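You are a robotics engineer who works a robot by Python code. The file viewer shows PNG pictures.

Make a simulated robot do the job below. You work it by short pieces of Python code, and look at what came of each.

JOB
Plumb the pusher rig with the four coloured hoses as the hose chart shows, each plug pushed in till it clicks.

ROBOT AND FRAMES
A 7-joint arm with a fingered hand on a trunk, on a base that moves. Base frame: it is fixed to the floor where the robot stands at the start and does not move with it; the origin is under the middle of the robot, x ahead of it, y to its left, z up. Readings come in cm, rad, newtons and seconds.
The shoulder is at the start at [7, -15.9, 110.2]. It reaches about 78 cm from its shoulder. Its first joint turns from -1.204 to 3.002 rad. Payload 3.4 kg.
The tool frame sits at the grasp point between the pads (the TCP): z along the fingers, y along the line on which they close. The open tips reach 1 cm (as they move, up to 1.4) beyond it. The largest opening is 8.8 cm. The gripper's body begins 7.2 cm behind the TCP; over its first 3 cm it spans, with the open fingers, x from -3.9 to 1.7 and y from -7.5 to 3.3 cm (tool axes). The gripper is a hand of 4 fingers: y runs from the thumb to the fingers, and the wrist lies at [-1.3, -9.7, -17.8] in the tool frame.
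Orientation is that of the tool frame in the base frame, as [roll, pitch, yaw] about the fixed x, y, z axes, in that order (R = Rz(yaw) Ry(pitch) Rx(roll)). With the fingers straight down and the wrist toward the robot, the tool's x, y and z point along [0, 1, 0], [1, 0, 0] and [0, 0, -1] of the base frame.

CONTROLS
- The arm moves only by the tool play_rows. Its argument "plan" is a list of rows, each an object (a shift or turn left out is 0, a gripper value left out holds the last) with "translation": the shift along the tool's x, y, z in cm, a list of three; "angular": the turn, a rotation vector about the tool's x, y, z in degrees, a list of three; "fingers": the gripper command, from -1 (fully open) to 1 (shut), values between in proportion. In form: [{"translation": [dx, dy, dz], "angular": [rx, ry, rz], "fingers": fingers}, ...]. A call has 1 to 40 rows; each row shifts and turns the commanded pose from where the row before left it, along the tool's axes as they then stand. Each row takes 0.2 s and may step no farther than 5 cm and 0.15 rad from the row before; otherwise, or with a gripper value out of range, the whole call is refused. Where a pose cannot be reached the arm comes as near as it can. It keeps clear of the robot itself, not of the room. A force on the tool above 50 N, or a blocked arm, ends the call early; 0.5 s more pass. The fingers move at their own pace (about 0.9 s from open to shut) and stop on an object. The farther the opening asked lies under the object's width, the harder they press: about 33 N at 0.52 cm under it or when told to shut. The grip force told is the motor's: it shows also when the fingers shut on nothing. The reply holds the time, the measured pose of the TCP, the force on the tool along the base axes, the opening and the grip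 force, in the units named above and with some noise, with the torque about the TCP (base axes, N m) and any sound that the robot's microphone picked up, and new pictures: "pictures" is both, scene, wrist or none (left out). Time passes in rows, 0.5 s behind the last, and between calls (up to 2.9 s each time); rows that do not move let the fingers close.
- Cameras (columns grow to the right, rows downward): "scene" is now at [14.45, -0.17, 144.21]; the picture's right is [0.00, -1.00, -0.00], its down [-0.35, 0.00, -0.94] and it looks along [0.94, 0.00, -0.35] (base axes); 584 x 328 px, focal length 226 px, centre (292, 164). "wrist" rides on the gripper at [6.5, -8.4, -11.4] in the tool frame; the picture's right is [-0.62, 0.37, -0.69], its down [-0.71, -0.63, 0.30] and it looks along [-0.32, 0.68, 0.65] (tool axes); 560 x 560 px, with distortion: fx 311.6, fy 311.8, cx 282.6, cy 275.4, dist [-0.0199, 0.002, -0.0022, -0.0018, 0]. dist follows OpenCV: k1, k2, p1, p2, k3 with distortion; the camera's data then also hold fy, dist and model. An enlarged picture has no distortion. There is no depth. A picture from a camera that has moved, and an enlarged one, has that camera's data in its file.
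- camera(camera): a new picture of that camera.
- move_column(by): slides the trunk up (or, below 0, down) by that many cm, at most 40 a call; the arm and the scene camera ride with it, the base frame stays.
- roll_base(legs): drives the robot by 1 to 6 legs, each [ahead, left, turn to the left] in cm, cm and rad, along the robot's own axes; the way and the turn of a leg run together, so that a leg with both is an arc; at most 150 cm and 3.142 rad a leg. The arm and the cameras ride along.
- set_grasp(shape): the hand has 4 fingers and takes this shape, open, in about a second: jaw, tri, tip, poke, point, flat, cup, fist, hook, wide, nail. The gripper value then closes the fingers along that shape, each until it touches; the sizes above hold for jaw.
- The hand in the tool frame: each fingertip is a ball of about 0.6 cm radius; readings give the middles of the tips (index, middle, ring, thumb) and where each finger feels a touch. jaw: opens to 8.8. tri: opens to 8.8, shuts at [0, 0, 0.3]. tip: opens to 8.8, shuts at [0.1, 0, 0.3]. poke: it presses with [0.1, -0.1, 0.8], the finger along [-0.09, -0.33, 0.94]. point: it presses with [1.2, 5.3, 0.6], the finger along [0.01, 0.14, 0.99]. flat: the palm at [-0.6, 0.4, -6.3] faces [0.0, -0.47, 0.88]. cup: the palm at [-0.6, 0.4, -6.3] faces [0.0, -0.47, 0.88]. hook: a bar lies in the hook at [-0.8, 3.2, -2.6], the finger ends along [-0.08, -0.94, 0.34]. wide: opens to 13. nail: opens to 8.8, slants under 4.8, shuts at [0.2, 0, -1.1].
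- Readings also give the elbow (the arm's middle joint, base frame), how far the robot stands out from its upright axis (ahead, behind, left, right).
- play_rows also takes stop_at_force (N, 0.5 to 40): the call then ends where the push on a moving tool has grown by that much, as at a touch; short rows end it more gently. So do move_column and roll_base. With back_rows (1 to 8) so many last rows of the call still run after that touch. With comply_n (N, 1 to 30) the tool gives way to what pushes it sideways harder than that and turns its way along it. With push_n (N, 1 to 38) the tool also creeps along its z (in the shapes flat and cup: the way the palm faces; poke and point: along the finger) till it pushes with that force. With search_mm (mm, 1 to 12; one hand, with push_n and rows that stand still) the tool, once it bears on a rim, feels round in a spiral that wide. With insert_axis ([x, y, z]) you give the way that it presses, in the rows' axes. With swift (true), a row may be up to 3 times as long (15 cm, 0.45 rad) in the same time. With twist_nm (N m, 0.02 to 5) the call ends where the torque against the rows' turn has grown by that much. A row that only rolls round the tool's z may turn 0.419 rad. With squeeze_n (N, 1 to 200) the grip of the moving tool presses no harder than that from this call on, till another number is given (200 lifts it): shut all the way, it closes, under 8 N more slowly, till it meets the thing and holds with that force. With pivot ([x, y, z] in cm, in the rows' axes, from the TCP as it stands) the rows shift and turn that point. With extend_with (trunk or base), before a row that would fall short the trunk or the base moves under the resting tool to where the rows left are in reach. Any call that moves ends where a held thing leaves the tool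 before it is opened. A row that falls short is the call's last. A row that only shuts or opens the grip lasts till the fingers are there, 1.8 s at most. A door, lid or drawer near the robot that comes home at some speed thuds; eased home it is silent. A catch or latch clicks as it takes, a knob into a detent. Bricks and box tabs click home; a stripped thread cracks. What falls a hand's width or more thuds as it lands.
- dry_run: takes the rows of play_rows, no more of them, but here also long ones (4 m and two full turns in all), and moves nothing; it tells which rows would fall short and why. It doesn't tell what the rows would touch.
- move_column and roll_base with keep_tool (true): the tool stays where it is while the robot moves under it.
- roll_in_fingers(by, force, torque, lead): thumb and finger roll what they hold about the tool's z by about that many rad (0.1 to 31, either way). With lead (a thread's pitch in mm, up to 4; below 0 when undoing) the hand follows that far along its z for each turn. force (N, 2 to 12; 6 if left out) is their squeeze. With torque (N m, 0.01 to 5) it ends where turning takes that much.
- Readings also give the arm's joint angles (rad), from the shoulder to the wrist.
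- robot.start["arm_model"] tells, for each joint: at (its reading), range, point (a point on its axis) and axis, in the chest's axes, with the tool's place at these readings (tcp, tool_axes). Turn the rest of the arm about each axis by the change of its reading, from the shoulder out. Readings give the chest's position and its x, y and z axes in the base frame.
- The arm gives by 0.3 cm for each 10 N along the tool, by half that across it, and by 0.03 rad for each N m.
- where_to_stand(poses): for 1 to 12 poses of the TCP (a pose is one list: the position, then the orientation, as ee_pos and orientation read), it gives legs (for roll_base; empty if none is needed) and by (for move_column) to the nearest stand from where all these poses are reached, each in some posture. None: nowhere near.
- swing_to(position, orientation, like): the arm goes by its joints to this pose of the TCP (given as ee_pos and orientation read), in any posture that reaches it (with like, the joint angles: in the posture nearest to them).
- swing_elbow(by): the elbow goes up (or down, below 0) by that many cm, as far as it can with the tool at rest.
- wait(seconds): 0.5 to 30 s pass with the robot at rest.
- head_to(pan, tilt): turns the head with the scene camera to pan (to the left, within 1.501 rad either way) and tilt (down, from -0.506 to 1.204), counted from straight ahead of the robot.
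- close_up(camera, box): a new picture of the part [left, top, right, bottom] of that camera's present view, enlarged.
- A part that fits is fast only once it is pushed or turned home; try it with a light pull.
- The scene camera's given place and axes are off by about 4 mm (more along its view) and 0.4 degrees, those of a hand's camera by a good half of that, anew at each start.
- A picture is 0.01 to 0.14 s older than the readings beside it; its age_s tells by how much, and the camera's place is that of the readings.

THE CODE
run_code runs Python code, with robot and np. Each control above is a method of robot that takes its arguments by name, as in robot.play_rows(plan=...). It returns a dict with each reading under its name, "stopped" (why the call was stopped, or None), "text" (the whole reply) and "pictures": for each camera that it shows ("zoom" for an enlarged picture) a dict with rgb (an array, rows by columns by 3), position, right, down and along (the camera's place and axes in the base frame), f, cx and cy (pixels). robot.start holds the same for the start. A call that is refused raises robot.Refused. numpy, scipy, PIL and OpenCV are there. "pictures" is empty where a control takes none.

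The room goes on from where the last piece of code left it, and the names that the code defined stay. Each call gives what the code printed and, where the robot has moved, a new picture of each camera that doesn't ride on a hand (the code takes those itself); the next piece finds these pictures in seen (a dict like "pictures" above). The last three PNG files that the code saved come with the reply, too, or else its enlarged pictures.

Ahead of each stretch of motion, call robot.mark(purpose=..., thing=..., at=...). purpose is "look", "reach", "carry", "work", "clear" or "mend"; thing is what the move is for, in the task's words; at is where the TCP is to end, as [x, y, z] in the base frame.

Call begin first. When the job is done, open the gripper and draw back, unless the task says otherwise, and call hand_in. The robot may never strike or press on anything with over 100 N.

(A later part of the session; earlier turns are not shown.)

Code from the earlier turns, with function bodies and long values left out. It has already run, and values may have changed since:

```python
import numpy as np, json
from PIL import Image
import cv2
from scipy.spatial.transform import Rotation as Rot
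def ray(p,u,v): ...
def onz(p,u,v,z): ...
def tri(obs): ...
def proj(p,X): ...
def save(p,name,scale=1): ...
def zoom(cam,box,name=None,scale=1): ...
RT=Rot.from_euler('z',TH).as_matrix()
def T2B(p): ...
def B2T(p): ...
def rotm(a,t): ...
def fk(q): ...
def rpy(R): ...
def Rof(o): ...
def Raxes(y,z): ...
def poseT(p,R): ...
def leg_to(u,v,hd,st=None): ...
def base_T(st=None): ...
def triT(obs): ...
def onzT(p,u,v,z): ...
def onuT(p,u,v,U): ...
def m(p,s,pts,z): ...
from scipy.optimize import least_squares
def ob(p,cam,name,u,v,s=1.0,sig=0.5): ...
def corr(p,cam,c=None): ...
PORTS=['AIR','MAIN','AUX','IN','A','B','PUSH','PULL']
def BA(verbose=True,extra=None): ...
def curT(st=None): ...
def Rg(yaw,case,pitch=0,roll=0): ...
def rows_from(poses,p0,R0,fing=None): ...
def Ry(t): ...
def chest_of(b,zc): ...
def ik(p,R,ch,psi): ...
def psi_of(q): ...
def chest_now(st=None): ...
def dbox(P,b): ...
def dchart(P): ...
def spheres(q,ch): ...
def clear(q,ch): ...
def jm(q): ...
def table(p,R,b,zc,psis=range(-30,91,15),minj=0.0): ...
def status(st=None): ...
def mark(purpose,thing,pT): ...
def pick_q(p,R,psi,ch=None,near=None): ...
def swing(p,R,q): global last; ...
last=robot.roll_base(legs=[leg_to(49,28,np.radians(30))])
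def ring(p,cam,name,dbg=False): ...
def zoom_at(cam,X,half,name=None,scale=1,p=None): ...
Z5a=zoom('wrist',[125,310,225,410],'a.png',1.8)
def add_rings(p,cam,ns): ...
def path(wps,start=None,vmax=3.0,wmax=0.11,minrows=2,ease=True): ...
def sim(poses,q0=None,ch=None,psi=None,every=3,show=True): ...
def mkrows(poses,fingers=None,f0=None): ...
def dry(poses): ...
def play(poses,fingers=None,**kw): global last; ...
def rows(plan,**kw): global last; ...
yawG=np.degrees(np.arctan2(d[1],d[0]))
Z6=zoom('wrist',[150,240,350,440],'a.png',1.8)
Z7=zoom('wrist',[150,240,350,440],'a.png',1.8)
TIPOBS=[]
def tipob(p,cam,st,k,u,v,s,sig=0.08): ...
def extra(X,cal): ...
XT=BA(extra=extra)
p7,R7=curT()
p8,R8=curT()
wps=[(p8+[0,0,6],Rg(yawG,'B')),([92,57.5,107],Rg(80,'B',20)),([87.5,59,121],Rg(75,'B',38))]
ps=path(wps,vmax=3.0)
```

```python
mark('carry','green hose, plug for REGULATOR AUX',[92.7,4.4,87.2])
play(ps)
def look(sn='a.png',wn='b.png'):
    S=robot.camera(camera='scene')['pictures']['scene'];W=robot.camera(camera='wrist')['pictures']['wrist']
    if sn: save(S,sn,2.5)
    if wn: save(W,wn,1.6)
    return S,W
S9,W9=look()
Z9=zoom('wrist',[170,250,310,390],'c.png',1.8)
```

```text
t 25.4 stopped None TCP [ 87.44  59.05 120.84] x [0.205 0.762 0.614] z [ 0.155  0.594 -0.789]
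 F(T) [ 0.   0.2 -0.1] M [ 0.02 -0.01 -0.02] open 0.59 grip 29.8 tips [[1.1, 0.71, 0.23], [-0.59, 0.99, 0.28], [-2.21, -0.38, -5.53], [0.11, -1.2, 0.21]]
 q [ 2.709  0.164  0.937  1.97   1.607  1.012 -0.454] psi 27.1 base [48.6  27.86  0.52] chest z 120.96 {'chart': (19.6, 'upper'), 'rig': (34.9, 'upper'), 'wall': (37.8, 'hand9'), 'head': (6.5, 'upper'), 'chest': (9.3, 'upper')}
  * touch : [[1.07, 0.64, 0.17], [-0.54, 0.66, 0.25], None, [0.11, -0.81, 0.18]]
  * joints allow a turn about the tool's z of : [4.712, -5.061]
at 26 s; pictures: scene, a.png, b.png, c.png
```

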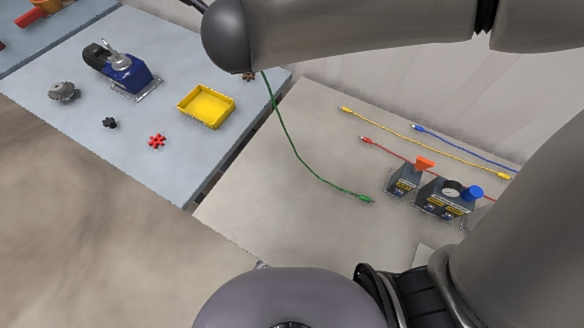

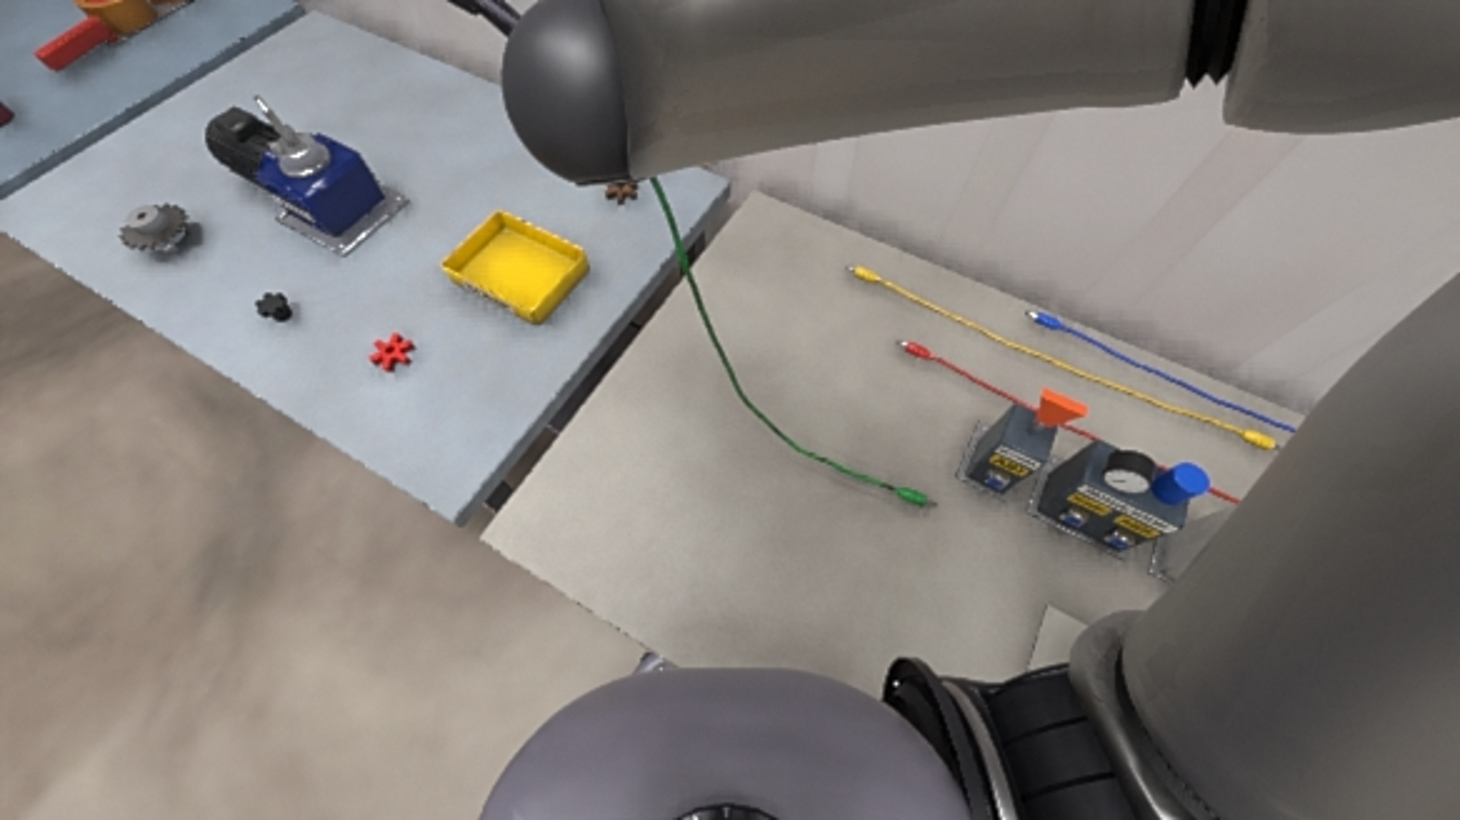

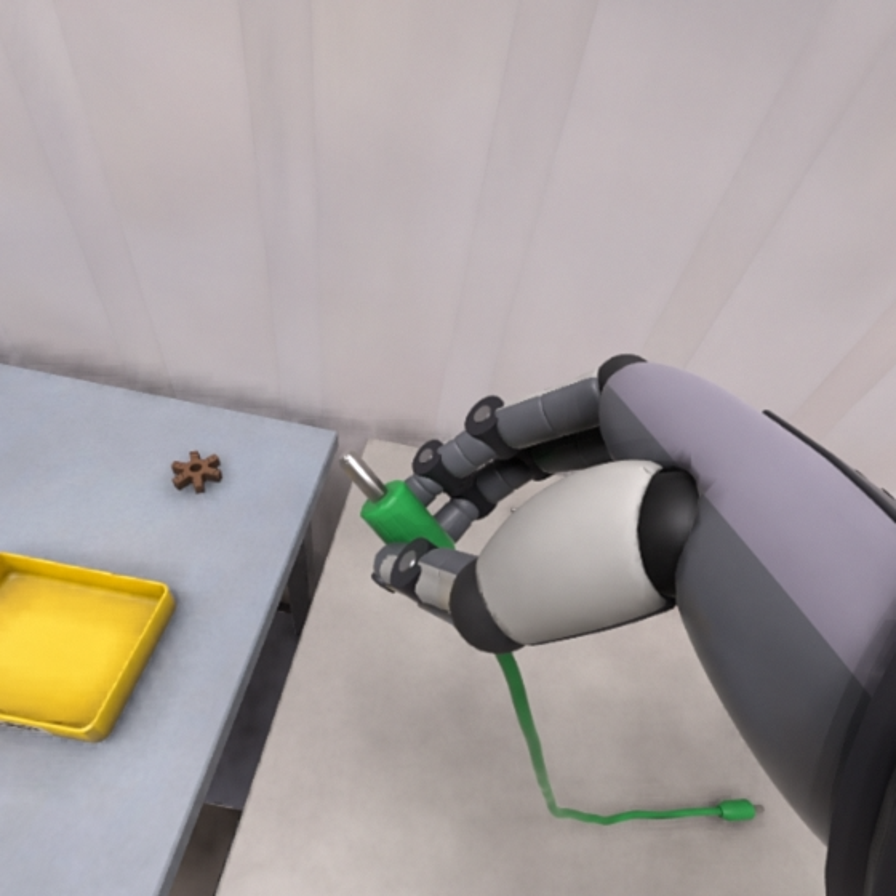

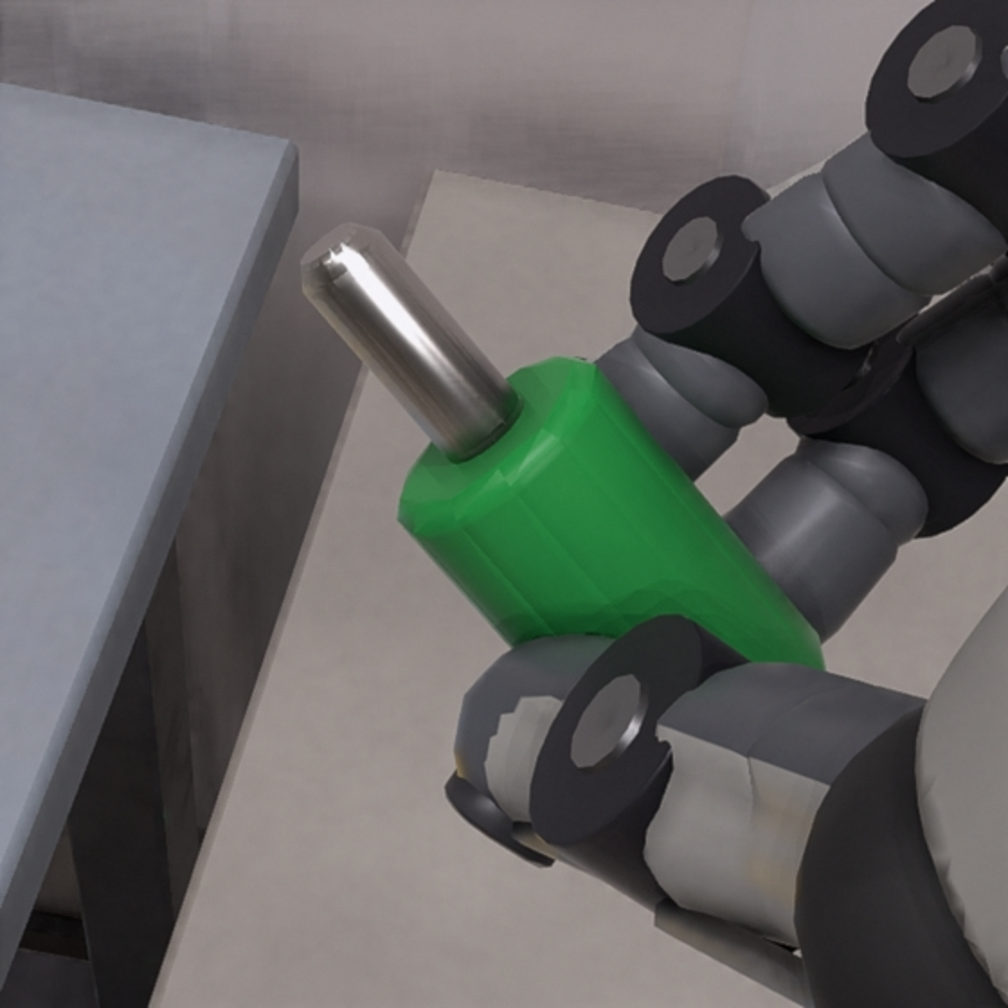

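```python
c9=corr(S9,'s');print(m(c9,2.5,dict(gR=(911,496),tip=(935,505),rear=(895,489),k2=(805,452)),82.7))
print('kink',triT([(c9,745/2.5,400/2.5),(corr(W9,'w'),553/1.6,808/1.6)]))
def plug_in_tool(p,st,tip,face,s,y0=None,L=1.52):
    """pin tip and sleeve-face centres in the tool frame from one wrist picture; depth from the tool's y plane"""
    q=corr(p,'w');pp,R=curT(st);out=[]
    for (u,v) in (tip,face):
        o,d=ray(q,u/s,v/s);o=R.T@(B2T(o)-pp);d=R.T@B2T(d);out.append((o,d))
    for nm,ax,val in (('y',1,-0.1 if y0 is None else y0),('z',2,0.25)):
        t,f=[o+d*(val-o[ax])/d[ax] for o,d in out];print(nm,'plane: tip',t.round(2),'face',f.round(2),'len',np.linalg.norm(t-f).round(2),'dir',((t-f)/np.linalg.norm(t-f)).round(3))
    return out
_=plug_in_tool(Z9,last,(331,252),(487,428),1.8)
YP=0.4
wps=[([80,46,104],Rg(45,'B',15)),([81,29,96],Rg(15,'B',3,5)),([86.5,13,91.5],Rg(YP,'B',0,12)),([89.3,4.4,87.9],Rg(YP,'B',0,15))]
ps=path(wps,vmax=3.0);print(len(ps));qs=sim(ps,every=2);d=dry(ps)
```

```text
{'gR': array([89.63690919, 25.69717757, 82.7       ]), 'tip': array([90.04548611, 22.74970886, 82.7       ]), 'rear': array([89.4812506 , 27.73637935, 82.7       ]), 'k2': array([88.27865611, 39.51190503, 82.7       ])}
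kink (array([85.43, 46.77, 94.69]), [0.31, 0.31])
y plane: tip [ 3.36 -0.1  -0.49] face [ 1.88 -0.1  -0.37] len 1.49 dir [ 0.997  0.    -0.083]
z plane: tip [3.17 0.43 0.25] face [1.64 0.34 0.25] len 1.54 dir [0.998 0.061 0.   ]
25
   1 [ 85.3  57.2 117.1] [ 2.71  0.09  0.94  2.04  1.68  1.08 -0.33] psi 24 step 0.07 jm 0.26 chart (19.6, 'upper') rig (34.9, 'upper')
   3 [ 82.7  54.1 112.3] [ 2.69  0.01  0.96  2.11  1.78  1.15 -0.2 ] psi 22 step 0.07 jm 0.28 chart (19.6, 'upper') rig (34.9, 'upper')
   5 [ 80.8  50.6 108.1] [ 2.64 -0.05  0.96  2.16  1.89  1.2  -0.08] psi 21 step 0.05 jm 0.32 chart (19.6, 'upper') rig (31.4, 'hand9')
   7 [ 80.   46.6 104.5] [ 2.59 -0.1   0.91  2.2   1.98  1.21 -0.01] psi 21 step 0.04 jm 0.31 chart (19.6, 'upper') rig (27.7, 'hand9')
   9 [ 80.1  42.1 101.5] [ 2.54 -0.05  0.83  2.29  2.    1.16  0.1 ] psi 23 step 0.06 jm 0.23 chart (19.6, 'upper') rig (23.4, 'hand9')
   11 [80.4 36.7 98.9] [2.51 0.03 0.7  2.39 1.99 1.07 0.18] psi 24 step 0.07 jm 0.12 chart (19.6, 'upper') rig (18.6, 'hand9')
   13 [80.8 31.1 96.8] [2.48 0.12 0.52 2.48 1.94 0.98 0.23] psi 24 step 0.09 jm 0.03 chart (19.2, 'hand2') rig (14.5, 'hand9')
  row 14 no solution [81.1 28.4 95.8]
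dry: would fall short: row 16, 17, 18, 19 (row 16: joint 4 at its end (1 is at the shoulder); short by 2.4 cm and 0.035 rad; another posture of the arm reaches the last pose; with extend_with the robot looks for a place from which the rows are in reach)
at 26 s; pictures: scene
```

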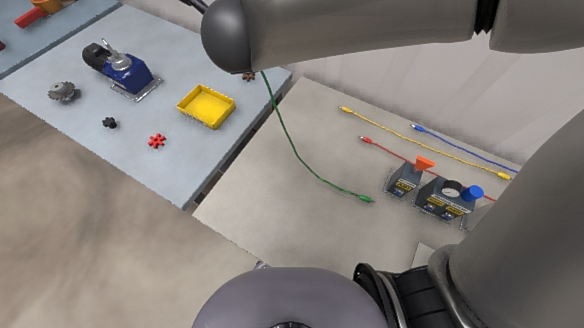

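```python
from PIL import ImageDraw
def plug_model(dim,roll,n=12):
    R,rc,ch,Lc,Lb,rr,rp,Lp,cp,rt=dim
    a=roll+np.arange(n)*2*np.pi/n;c,s=np.cos(a),np.sin(a)
    ringp=lambda x,r:np.column_stack([np.full(n,x),r*c,r*s])
    return np.vstack([ringp(0,rc),ringp(-ch,R),ringp(-Lc,R),ringp(-Lb,rr)]),np.vstack([ringp(0,rp),ringp(Lp-cp,rp),ringp(Lp,rt)])
def projN(q,X):
    X=X@RT.T-q['position'];z=X@q['along'];return np.column_stack([q['cx']+q['f']*(X@q['right'])/z,q['cy']+q.get('fy',q['f'])*(X@q['down'])/z])
def Rdir(yaw,pit): return Rot.from_euler('ZY',[yaw,pit]).as_matrix()
def hull_sd(pts2,E):
    from scipy.spatial import ConvexHull
    eq=ConvexHull(pts2).equations;return (E@eq[:,:2].T+eq[:,2]).max(axis=1)
def colmask(rgb,col):
    im=cv2.GaussianBlur(rgb.astype(np.float32),(0,0),0.7);r,g,b=im[...,0],im[...,1],im[...,2];s=r+g+b+30
    return {'green':(g-r)/s,'red':(r-g)/s,'yellow':((r+g)/2-b)/s,'blue':(b-r)/s}[col]
def edges_near(p,hull_pts,score,rng=7,step=5):
    """strongest edge across each stretch of a predicted outline"""
    from scipy.spatial import ConvexHull
    from scipy.ndimage import map_coordinates
    h=hull_pts[ConvexHull(hull_pts).vertices];out=[]
    for a,b in zip(h,np.roll(h,-1,0)):
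        L=np.linalg.norm(b-a)
        if L<1: continue
        t=(b-a)/L;nrm=np.array([t[1],-t[0]])
        for s in np.arange(min(step/2,L/2),L,step):
            o=np.arange(-rng,rng+0.01,0.25);P_=a+t*s+o[:,None]*nrm
            v=map_coordinates(score,[P_[:,1]-0.5,P_[:,0]-0.5],order=1,mode='nearest');g=-(v[4:]-v[:-4]);i=g.argmax()
            out.append((*P_[i+2],g[i],v[min(i+14,len(v)-1)]))
    return np.array(out)
DIM=np.array([0.8,0.68,0.12,2.5,3.5,0.42,0.3,1.55,0.13,0.18])
def draw(p,q,O,Rm,dim,roll,name,s=1.8,E=None):
    from scipy.spatial import ConvexHull
    im=Image.fromarray(p['rgb']).resize((int(p['rgb'].shape[1]*s),int(p['rgb'].shape[0]*s)),Image.BICUBIC);d=ImageDraw.Draw(im)
    for M in plug_model(dim,roll):
        h=projN(q,O+M@Rm.T)*s;h=h[ConvexHull(h).vertices];d.line([tuple(x) for x in np.vstack([h,h[:1]])],fill=(255,0,255),width=1)
    if E is not None:
        for e in E: d.ellipse([e[0]*s-2,e[1]*s-2,e[0]*s+2,e[1]*s+2],fill=(255,255,0))
    im.save(name)
# hand-picked outline points (1.8x pictures): sleeve, pin
MAN={'Z5a':([(288,455),(290,487),(400,583),(578,731),(640,747),(705,760),(795,660),(770,595),(742,530),(600,400),(472,289),(430,300),(303,423)],[(157,232),(163,263),(240,335),(318,402),(237,190),(310,255),(390,322),(205,187),(178,205)]),
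 'Z6':([(307,463),(311,481),(370,540),(430,597),(421,364),(431,373),(510,455),(588,535),(608,597),(390,371),(322,432)],[(232,315),(238,340),(280,382),(322,424),(283,295),(328,338),(372,380),(257,291)]),
 'Z7':([(399,430),(402,447),(490,537),(578,626),(512,325),(526,332),(610,418),(694,506),(717,582),(482,335),(414,398)],[(319,272),(325,297),(370,345),(415,392),(372,250),(420,298),(466,345),(345,246)]),
 'Z9':([(398,497),(400,523),(450,582),(510,645),(553,357),(593,363),(660,440),(740,537),(820,637),(520,370),(413,463)],[(302,267),(306,295),(370,370),(432,441),(385,232),(447,305),(507,377),(352,223),(325,237)])}
st9=last;p9,R9=curT()
def fit_dims(x):
    dim=DIM.copy();dim[[0,3,6,7]]=x[:4];dim[[1,2,4,5]]=x[8:12];O=np.array([x[4],x[5],82.78]);Rm=Rdir(x[6],0);r=[]
    for k,(nm,p) in enumerate((('Z5a',Z5a),('Z6',Z6),('Z7',Z7))):
        q=corr(p,'w');off=np.r_[x[12+2*k:14+2*k],0]
        for M,E in zip(plug_model(dim,x[7]),MAN[nm]): r+=list(hull_sd(projN(q,O+off+M@Rm.T),np.array(E)/1.8))
        r+=list(off[:2]/0.1)
    return np.array(r)
best=min((least_squares(fit_dims,np.r_[0.8,2.5,0.3,1.55,98.45,55.5,np.radians(83.5),ro,0.68,0.12,3.5,0.42,np.zeros(6)]) for ro in np.radians([0,8,15,23])),key=lambda s:s.cost)
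print(best.cost,best.x.round(3));DIM[[0,3,6,7]]=best.x[:4];DIM[[1,2,4,5]]=best.x[8:12]
def fit_hand(p,st,man,x0=(1.7,0,0,0,0),name=None,s=1.8,more=(),flip=False):
    pp,R=curT(st);R=R@(Rot.from_euler('z',np.pi).as_matrix() if flip else np.eye(3))
    views=[(corr(p,'w'),pp,R,man,s)]+list(more)
    def f(x):
        r=[]
        for q,p_,R_,mn,ss in views:
            for M,E in zip(plug_model(DIM,x[5]),mn):
                if len(E): r+=list(hull_sd(projN(q,p_+(x[:3]+M@Rdir(x[3],x[4]).T)@R_.T),np.array(E)/ss))
        return np.array(r)
    ss=sorted((least_squares(f,np.r_[x0,ro]) for ro in np.radians([0,8,15,23])),key=lambda s:s.cost)
    for b in ss[:3]: print('cost',round(b.cost,1),'face',b.x[:3].round(2),'yaw,pitch,roll',np.degrees(b.x[3:]).round(1))
    b=ss[0];print('sd',(np.sqrt(np.diag(np.linalg.pinv(b.jac.T@b.jac)))*np.sqrt(2*b.cost/len(b.fun))*[1,1,1,57,57,57]).round(2))
    if name: draw(p,views[0][0],pp+R@b.x[:3],R@Rdir(*b.x[3:5]),DIM,b.x[5],name)
    return b.x
x9=fit_hand(Z9,st9,MAN['Z9'],name='a.png')
```

```text
10.876617351730523 [ 7.9800e-01  2.5590e+00  3.0800e-01  1.6110e+00  9.8488e+01  5.5468e+01
  1.4470e+00  2.3000e-01  6.9900e-01  9.6000e-02  3.3530e+00  4.6100e-01
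 -7.8000e-02  4.0000e-03  3.4000e-02  2.7000e-02  4.4000e-02 -3.1000e-02]
cost 2.7 face [ 1.76  0.03 -0.16] yaw,pitch,roll [ 1.   5.  10.2]
cost 2.7 face [ 1.76  0.03 -0.16] yaw,pitch,roll [ 1.   5.  10.2]
cost 2.7 face [ 1.76  0.03 -0.16] yaw,pitch,roll [ 1.   5.  10.2]
sd [0.01 0.02 0.03 0.35 0.43 0.98]
at 26 s; pictures: a.png
```

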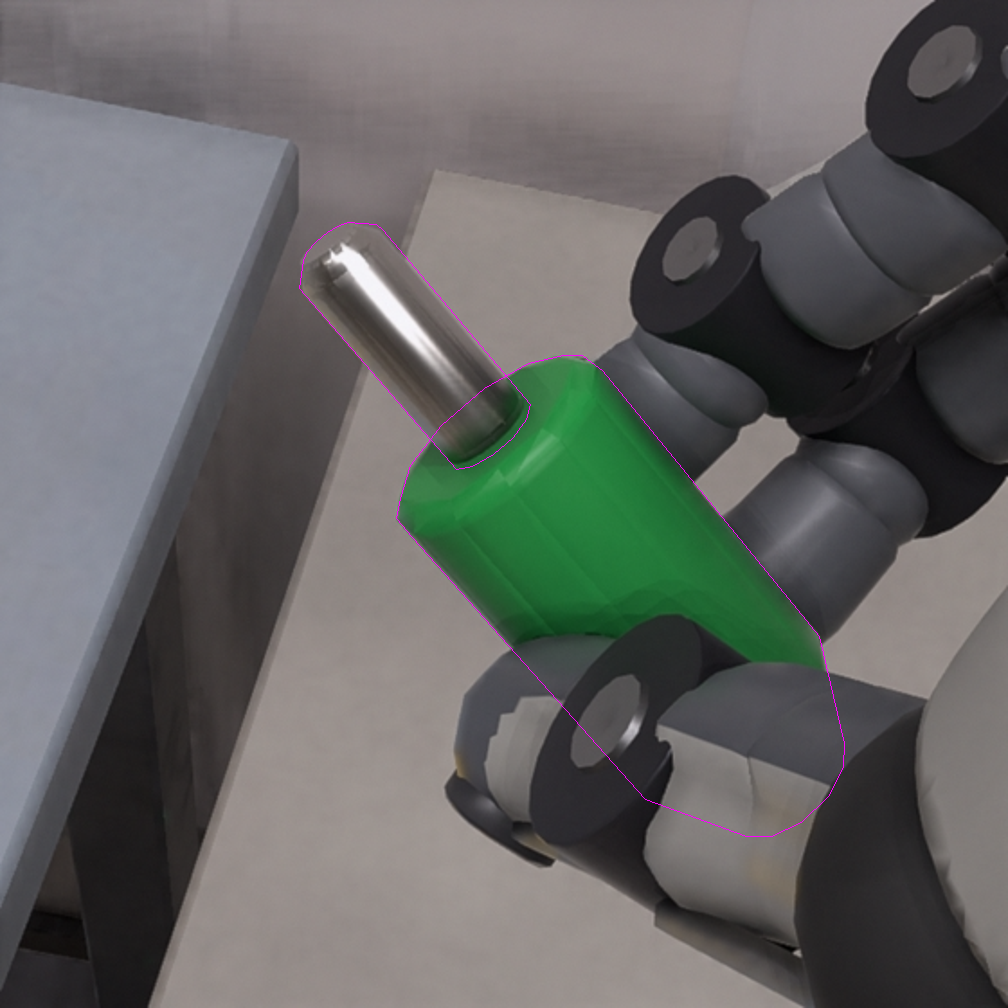

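```python
def PP(n): return XT[n].copy()
def tool_for(port,gap,x,case,roll,off=(0,0,0)):
    """TCP pose that puts the held plug (pose x in the hand) on the port's axis, sleeve face 'gap' from the port's face"""
    F=Rot.from_euler('z',np.pi).as_matrix() if case=='A' else np.eye(3)
    Rp=Rg(YP,case,0,roll)@F                    # plug frame in the table
    Rt=Rp@Rdir(x[3],x[4]).T@F.T
    face=(PP(port) if isinstance(port,str) else np.array(port))-gap*Rp[:,0]+np.array(off)
    return face-Rt@F@x[:3],Rt
pa,Ra=tool_for('AUX',3.0,x9,'B',18,(0,0,0.3));print(pa,Ra.round(3))
wps=[([82,47,103],Rg(45,'B',15)),([83.5,30,93],Rg(10,'B',2,3)),([86,15,90],Rg(YP,'B',-4,10)),(pa,Ra)]
ps=path(wps,vmax=3.2);print(len(ps));qs=sim(ps,every=2);d=dry(ps)
pe,Re=tool_for('AUX',0,x9,'B',18);sim([(pe,Re)],q0=qs[-1])
```

```text
[89.48735697  4.38577324 87.20854371] [[ 0.996  0.024 -0.09 ]
 [ 0.05  -0.95   0.307]
 [-0.078 -0.31  -0.947]]
24
   1 [ 85.7  57.2 116.7] [ 2.69  0.1   0.94  2.03  1.66  1.08 -0.33] psi 25 step 0.07 jm 0.28 chart (19.6, 'upper') rig (34.9, 'upper')
   3 [ 83.7  54.2 111.4] [ 2.65  0.01  0.93  2.09  1.76  1.15 -0.2 ] psi 23 step 0.06 jm 0.31 chart (19.6, 'upper') rig (34.4, 'hand9')
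   5 [ 82.4  50.6 106.7] [ 2.59 -0.06  0.91  2.12  1.86  1.19 -0.09] psi 22 step 0.05 jm 0.34 chart (19.6, 'upper') rig (30.3, 'hand9')
   7 [ 82.   46.6 102.7] [ 2.52 -0.1   0.84  2.15  1.94  1.19 -0.02] psi 22 step 0.04 jm 0.3 chart (19.6, 'upper') rig (26.2, 'hand9')
   9 [82.2 41.9 99. ] [ 2.44 -0.06  0.74  2.21  1.96  1.14  0.11] psi 24 step 0.06 jm 0.3 chart (19.6, 'upper') rig (21.3, 'hand9')
   11 [82.8 36.5 95.7] [2.38 0.01 0.59 2.28 1.96 1.05 0.18] psi 24 step 0.08 jm 0.24 chart (19.6, 'upper') rig (15.8, 'hand9')
   13 [83.4 30.8 93.3] [2.33 0.12 0.43 2.32 1.94 0.98 0.21] psi 24 step 0.08 jm 0.19 chart (19.6, 'upper') rig (11.2, 'hand9')
   15 [84.1 25.1 91.8] [2.35 0.25 0.21 2.41 1.8  0.85 0.2 ] psi 20 step 0.12 jm 0.11 chart (14.3, 'hand2') rig (8.5, 'hand9')
   17 [85.2 19.1 90.8] [ 2.41  0.39 -0.05  2.44  1.65  0.74  0.12] psi 16 step 0.14 jm 0.07 chart (9.3, 'hand2') rig (7.2, 'cam')
   19 [86.4 13.2 89.6] [ 2.46  0.5  -0.32  2.39  1.54  0.61 -0.03] psi 10 step 0.14 jm 0.12 chart (6.9, 'hand2') rig (2.8, 'cam')
   21 [88.3  7.6 88.1] [ 2.49  0.61 -0.56  2.28  1.47  0.44 -0.23] psi 4 step 0.12 jm 0.23 chart (3.7, 'fore') rig (1.9, 'cam')
   23 [89.5  4.4 87.2] [ 2.51  0.69 -0.66  2.18  1.54  0.37 -0.44] psi 3 step 0.08 jm 0.34 chart (3.2, 'fore') rig (2.1, 'cam')
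  worst {'chart': (3.2, 'fore', 22), 'rig': (1.8, 'cam', 20), 'wall': (30.2, 'cam', 23), 'head': (4.9, 'upper', 3), 'chest': (6.9, 'upper', 7)} max step 0.14 min jm 0.07
dry: every row is in reach
   0 [92.5  4.4 86.9] [ 2.52  0.76 -0.6   2.06  1.69  0.47 -0.62] psi 9 step 0.18 jm 0.45 chart (5.7, 'fore') rig (1.2, 'hand4')
  worst {'chart': (5.7, 'fore', 0), 'rig': (1.2, 'hand4', 0), 'wall': (27.2, 'cam', 0), 'head': (14.0, 'upper', 0), 'chest': (14.1, 'upper', 0)} max step 0.18 min jm 0.45
at 26 s; pictures: scene
```

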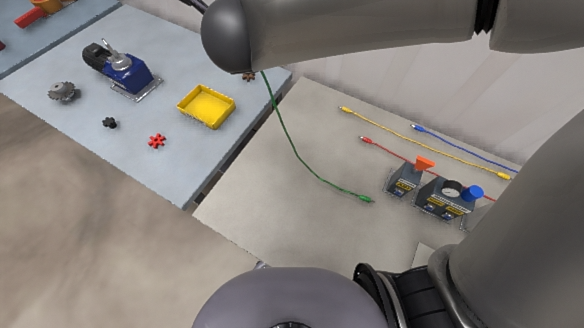

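```python
wps=[([82,47,103],Rg(45,'B',15)),([83.5,30,93],Rg(10,'B',2,3)),([85.5,17,90.6],Rg(YP,'B',-3,9))]
ps=path(wps,vmax=3.2)
play(ps,squeeze_n=18)
S10,W10=look();st10=last
Z10=zoom('wrist',[170,250,310,390],'c.png',1.8)
```

```text
t 30.3 stopped None TCP [85.52 16.88 90.69] x [ 0.999  0.014 -0.047] z [-0.049  0.155 -0.987]
 F(T) [-0.3  0.8 -0.1] M [ 0.03 -0.02 -0.01] open 0.92 grip 18.3 tips [[0.79, 0.92, 0.19], [-0.61, 1.1, 0.29], [-2.21, -0.38, -5.53], [-0.11, -1.14, 0.19]]
 q [ 2.442  0.457 -0.136  2.433  1.623  0.731  0.08 ] psi 15.9 base [48.6  27.86  0.52] chest z 121.09 {'chart': (7.8, 'hand2'), 'rig': (5.2, 'cam'), 'wall': (34.5, 'cam'), 'head': (13.2, 'upper'), 'chest': (12.0, 'upper')}
  * touch : [[0.71, 0.8, 0.21], [-0.55, 0.78, 0.37], None, [-0.08, -0.73, 0.2]]
  * joints allow a turn about the tool's z of : [2.443, -0.175]
at 30 s; pictures: scene, a.png, b.png, c.png
```

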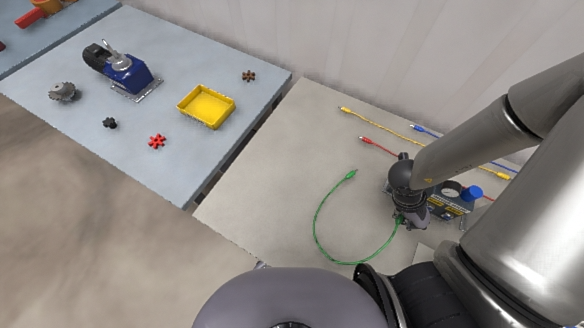

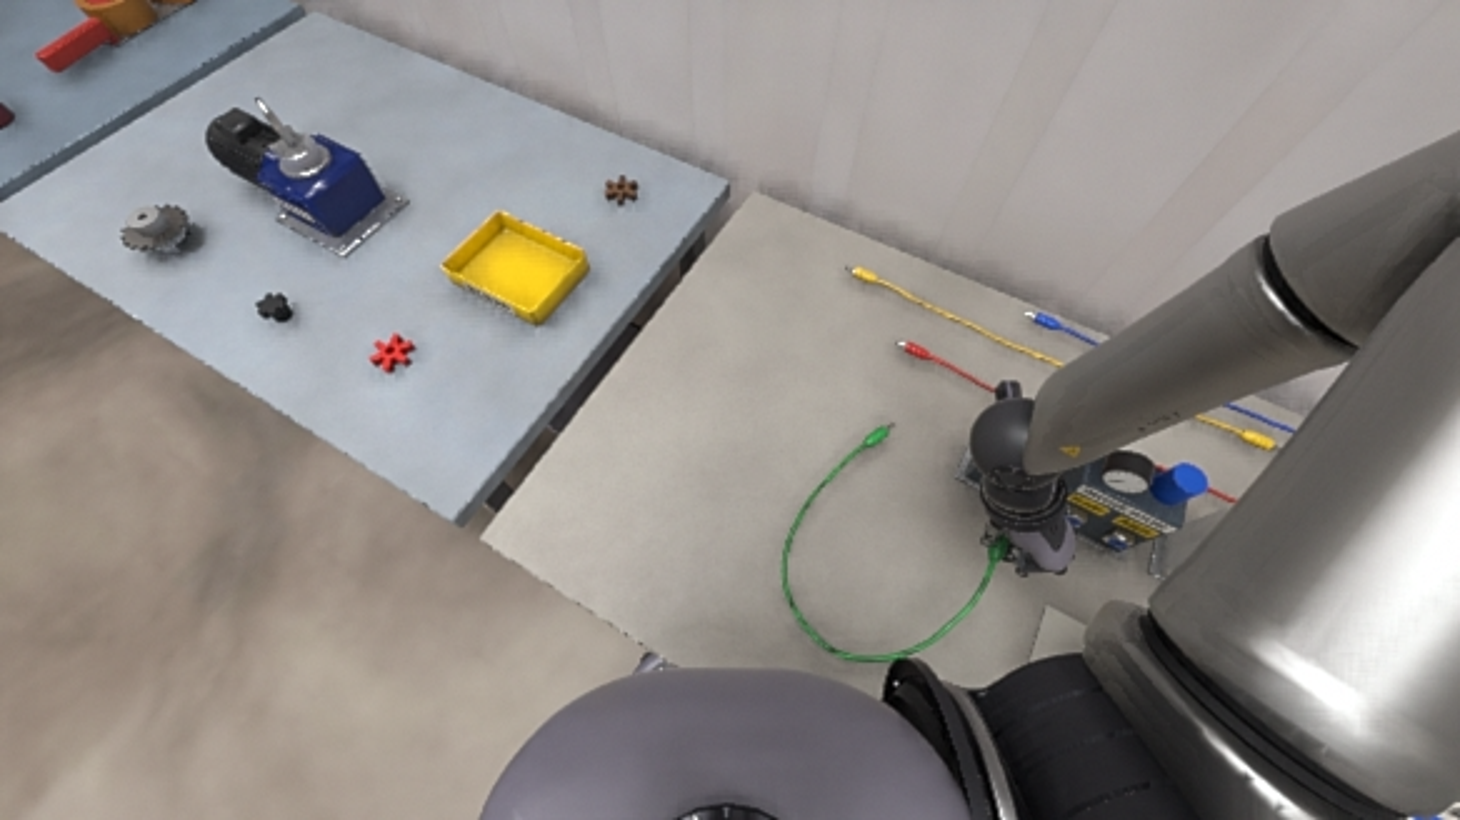

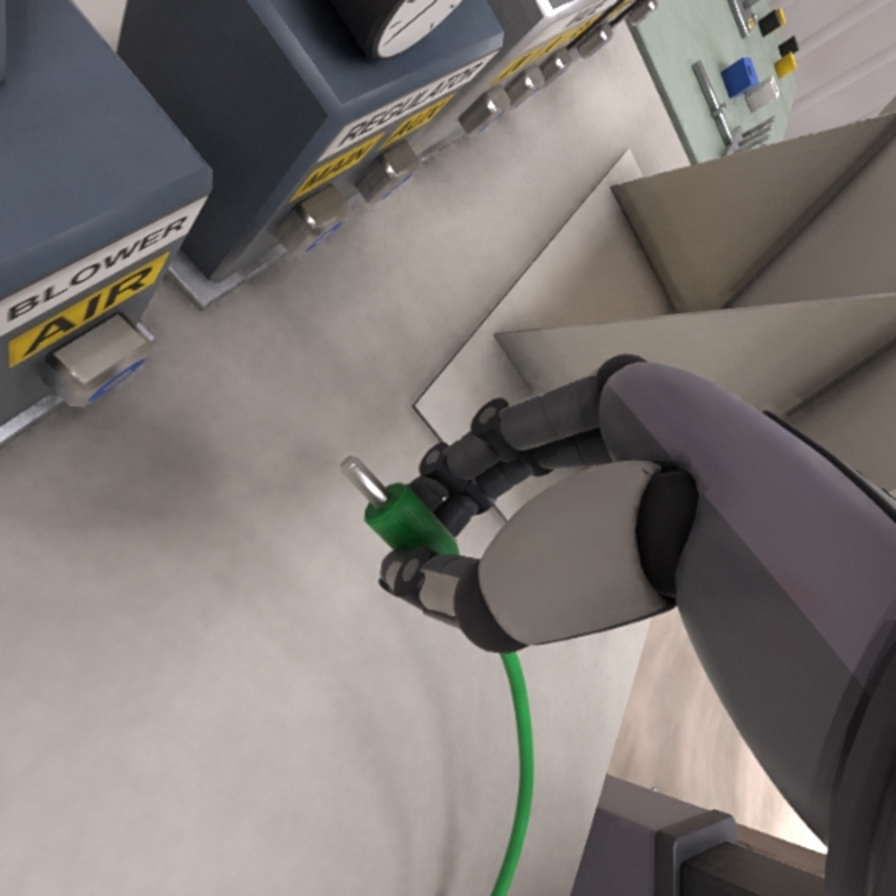

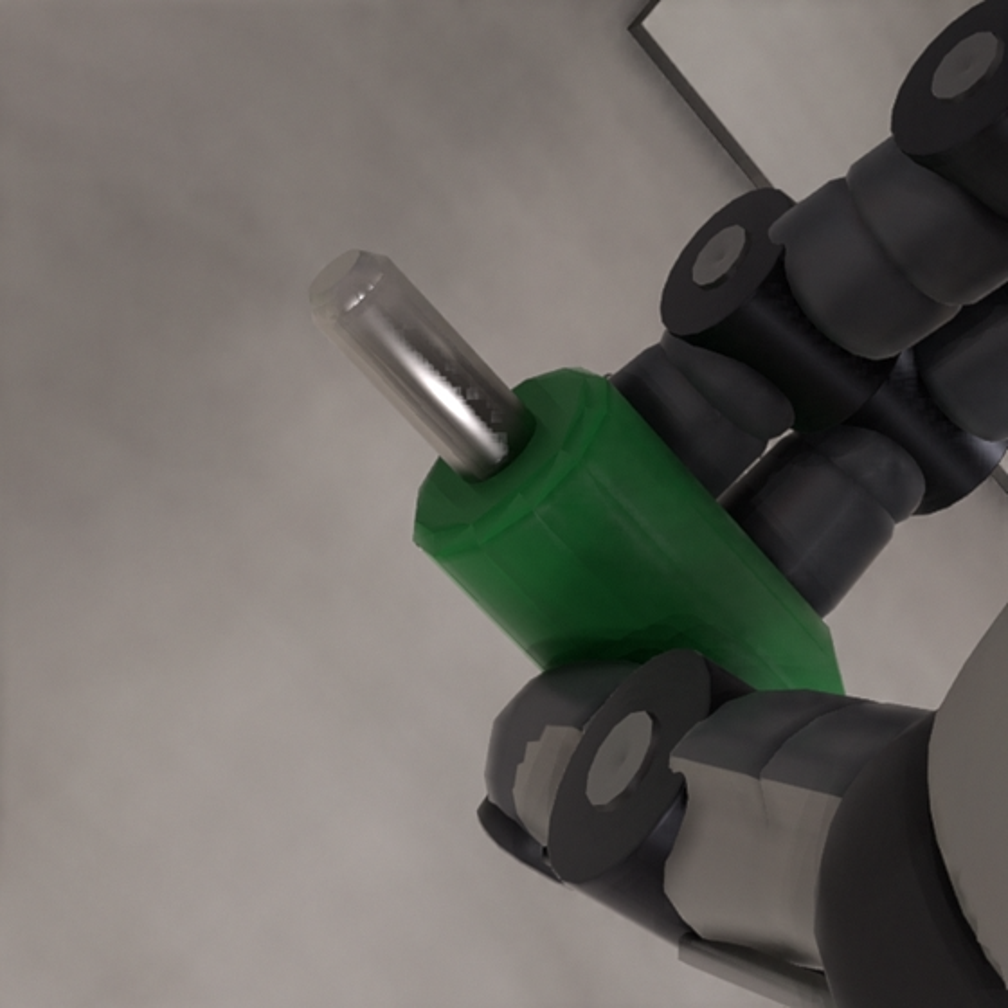

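```python
cw=corr(W10,'w')
def onvT(p,u,v,V):
    o,d=ray(p,u,v);o=B2T(o);d=B2T(d);return o+d*(V-o[1])/d[1]
g1=onzT(cw,497/1.6,333/1.6,82.3);g2=onzT(cw,613/1.6,186/1.6,82.3);print(g1,g2,onvT(cw,890/1.6,295/1.6,g1[1]),onvT(cw,890/1.6,118/1.6,g2[1]),'foot',onzT(cw,414/1.6,405/1.6,82.3),onzT(cw,629/1.6,149/1.6,82.3))
Z10a=zoom('wrist',[20,180,120,280],'a.png',1.5);Z10b=zoom('wrist',[165,75,275,185],'b.png',1.5)
PV={n:XT[n][1] for n in PORTS}
print(ring(Z10a,'w','AIR'),ring(Z10b,'w','MAIN'),ring(Z10b,'w','AUX'))
Z10c=zoom('scene',[375,200,435,240],'c.png',2)
```

```text
[84.66544733 -1.30864752 82.3       ] [ 84.71841889 -26.91358991  82.3       ] [ 79.2513678   -1.30864752 100.45582853] [ 78.83323853 -26.91358991 101.28720774] foot [85.78706728  7.40039956 82.3       ] [ 85.85624044 -34.4991178   82.3       ]
(array([290.59354775, 319.0056547 ]), array([261.49038835, 312.4068928 ]), 0.3990423447609054) (array([193.32429928, 369.99826268]), array([180.73290649, 364.12289689]), 0.7286703880467693) (array([421.96252567, 213.30373032]), array([413.98358932, 209.09289262]), 0.765472318361606)
at 30 s; pictures: a.png, b.png, c.png
```

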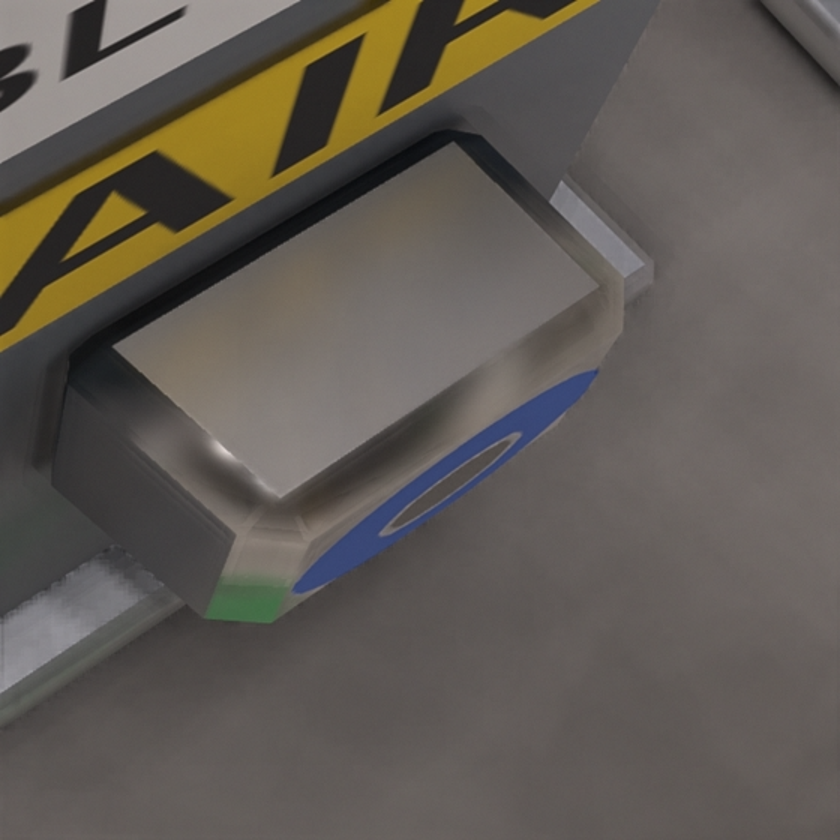

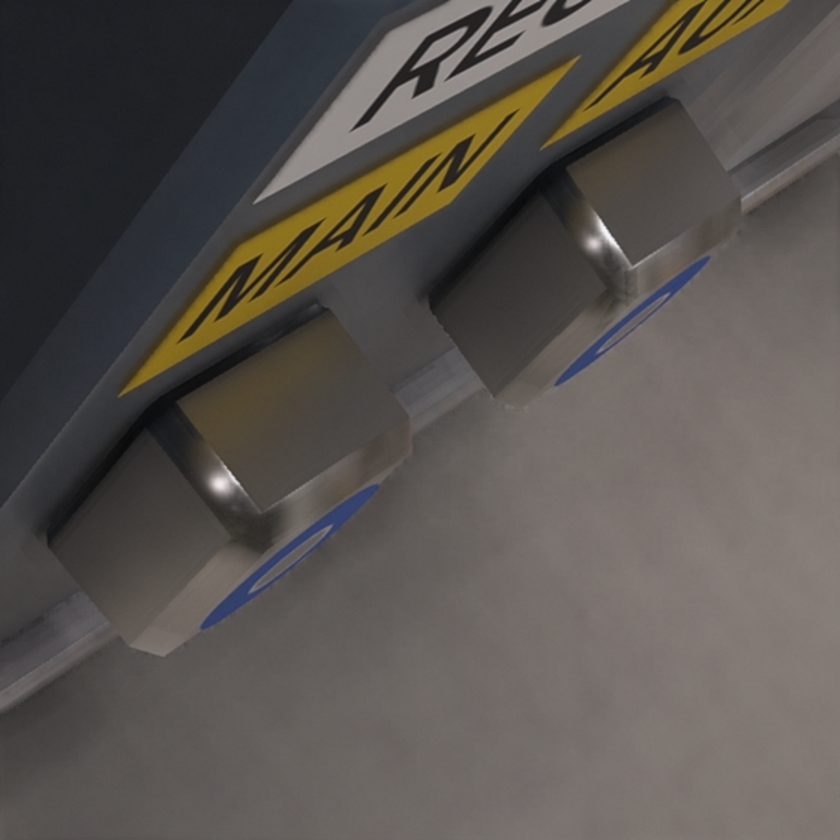

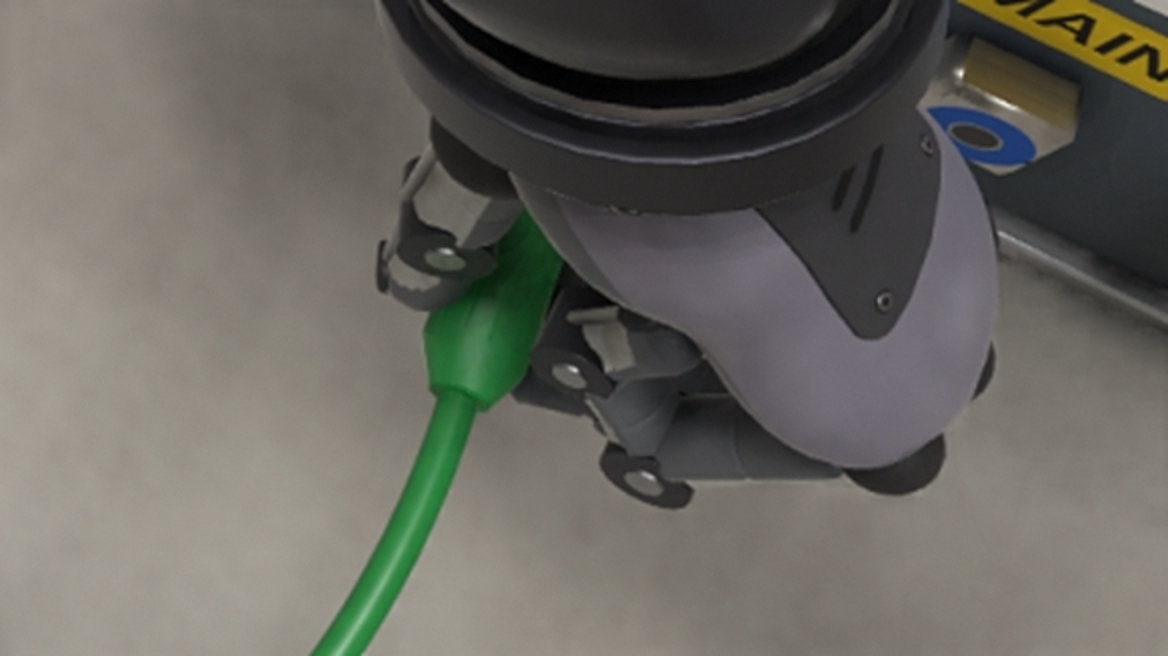

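```python
ob(Z10a,'w','AIR',447,483,1.5,1);ob(Z10b,'w','MAIN',291,557,1.5,1);ob(Z10b,'w','AUX',633,321,1.5,1)
ob(W10,'w','foot',629,149,1.6,0.8)
ob(Z9,'w','tbl',436,170,1.8,2)
XT=BA(extra=extra);UP=XT['AUX'][0];ZP=XT['AUX'][2];PV={n:XT[n][1] for n in PORTS}
MAN['Z10']=([(417,495),(414,540),(470,595),(540,665),(565,367),(608,378),(680,460),(750,540),(829,626),(520,383),(437,460)],[(309,290),(313,318),(378,390),(441,458),(386,256),(452,327),(516,397),(355,250),(330,265)])
p10,R10=curT(st10)
sv=(corr(Z10c,'s'),p10,R10,([(425,335),(430,388),(480,411),(510,385),(529,362),(545,315)],[]),2)
x10=fit_hand(Z10,st10,MAN['Z10'],name='a.png')
draw(Z10c,sv[0],p10+R10@x10[:3],R10@Rdir(*x10[3:5]),DIM,x10[5],'b.png',2)
print([ (proj(sv[0],T2B(p10+R10@t))*2).round(0) for t in st10['fingertips']])
```

```text
cost 26.34425792078312 221
s [ 0.2   0.13 -0.06] [ 0.29  0.35 -0.24]
w [-0.06 -0.06  0.67] [0.01 0.02 0.06]
U,Zp,slope,zt [ 9.4231e+01  8.6950e+01 -6.0000e-03  8.1943e+01] [0.038 0.088 0.001 0.083]
A [ 94.29 -10.18  86.95]
AIR [94.13 18.31 86.95]
AUX [94.21  4.32 86.95]
B [ 94.32 -15.18  86.95]
IN [94.26 -5.18 86.95]
MAIN [94.18  9.31 86.95]
PULL [ 94.45 -39.6   86.95]
PUSH [ 94.37 -24.63  86.95]
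bL [124.26  18.74  82.74]
bR [124.43 -36.21  82.77]
ctl [ 81.66   7.36 108.35]
ctr [ 81.73 -34.38 108.36]
foot [ 85.83 -34.65  82.13]
gL [98.29 53.83 82.77]
gLrear [98.02 51.99 82.75]
gLtip [98.62 56.96 82.76]
nut1 [98.49 -5.65 97.02]
nut2 [ 98.57 -14.65  96.95]
rL [109.98  32.9   82.74]
redrear [110.16 -20.19  82.74]
tbl [126.54  68.29  81.85]
tfl [58.89 67.79 81.89]
tfr [ 59.45 -51.42  81.93]
yL [118.77  44.87  82.74]
yLtip [118.58  47.78  82.73]
yR [119.58 -10.21  82.75]
cost 5.7 face [1.78 0.34 0.19] yaw,pitch,roll [-1.7  4.3 12.8]
cost 5.7 face [1.78 0.34 0.18] yaw,pitch,roll [-1.7  4.3 12.9]
cost 5.7 face [1.78 0.34 0.18] yaw,pitch,roll [-1.7  4.3 12.9]
sd [0.03 0.06 0.09 0.62 0.89 2.16]
[array([537., 286.]), array([520., 370.]), array([639., 334.]), array([405., 266.])]
at 30 s; pictures: a.png, b.png
```

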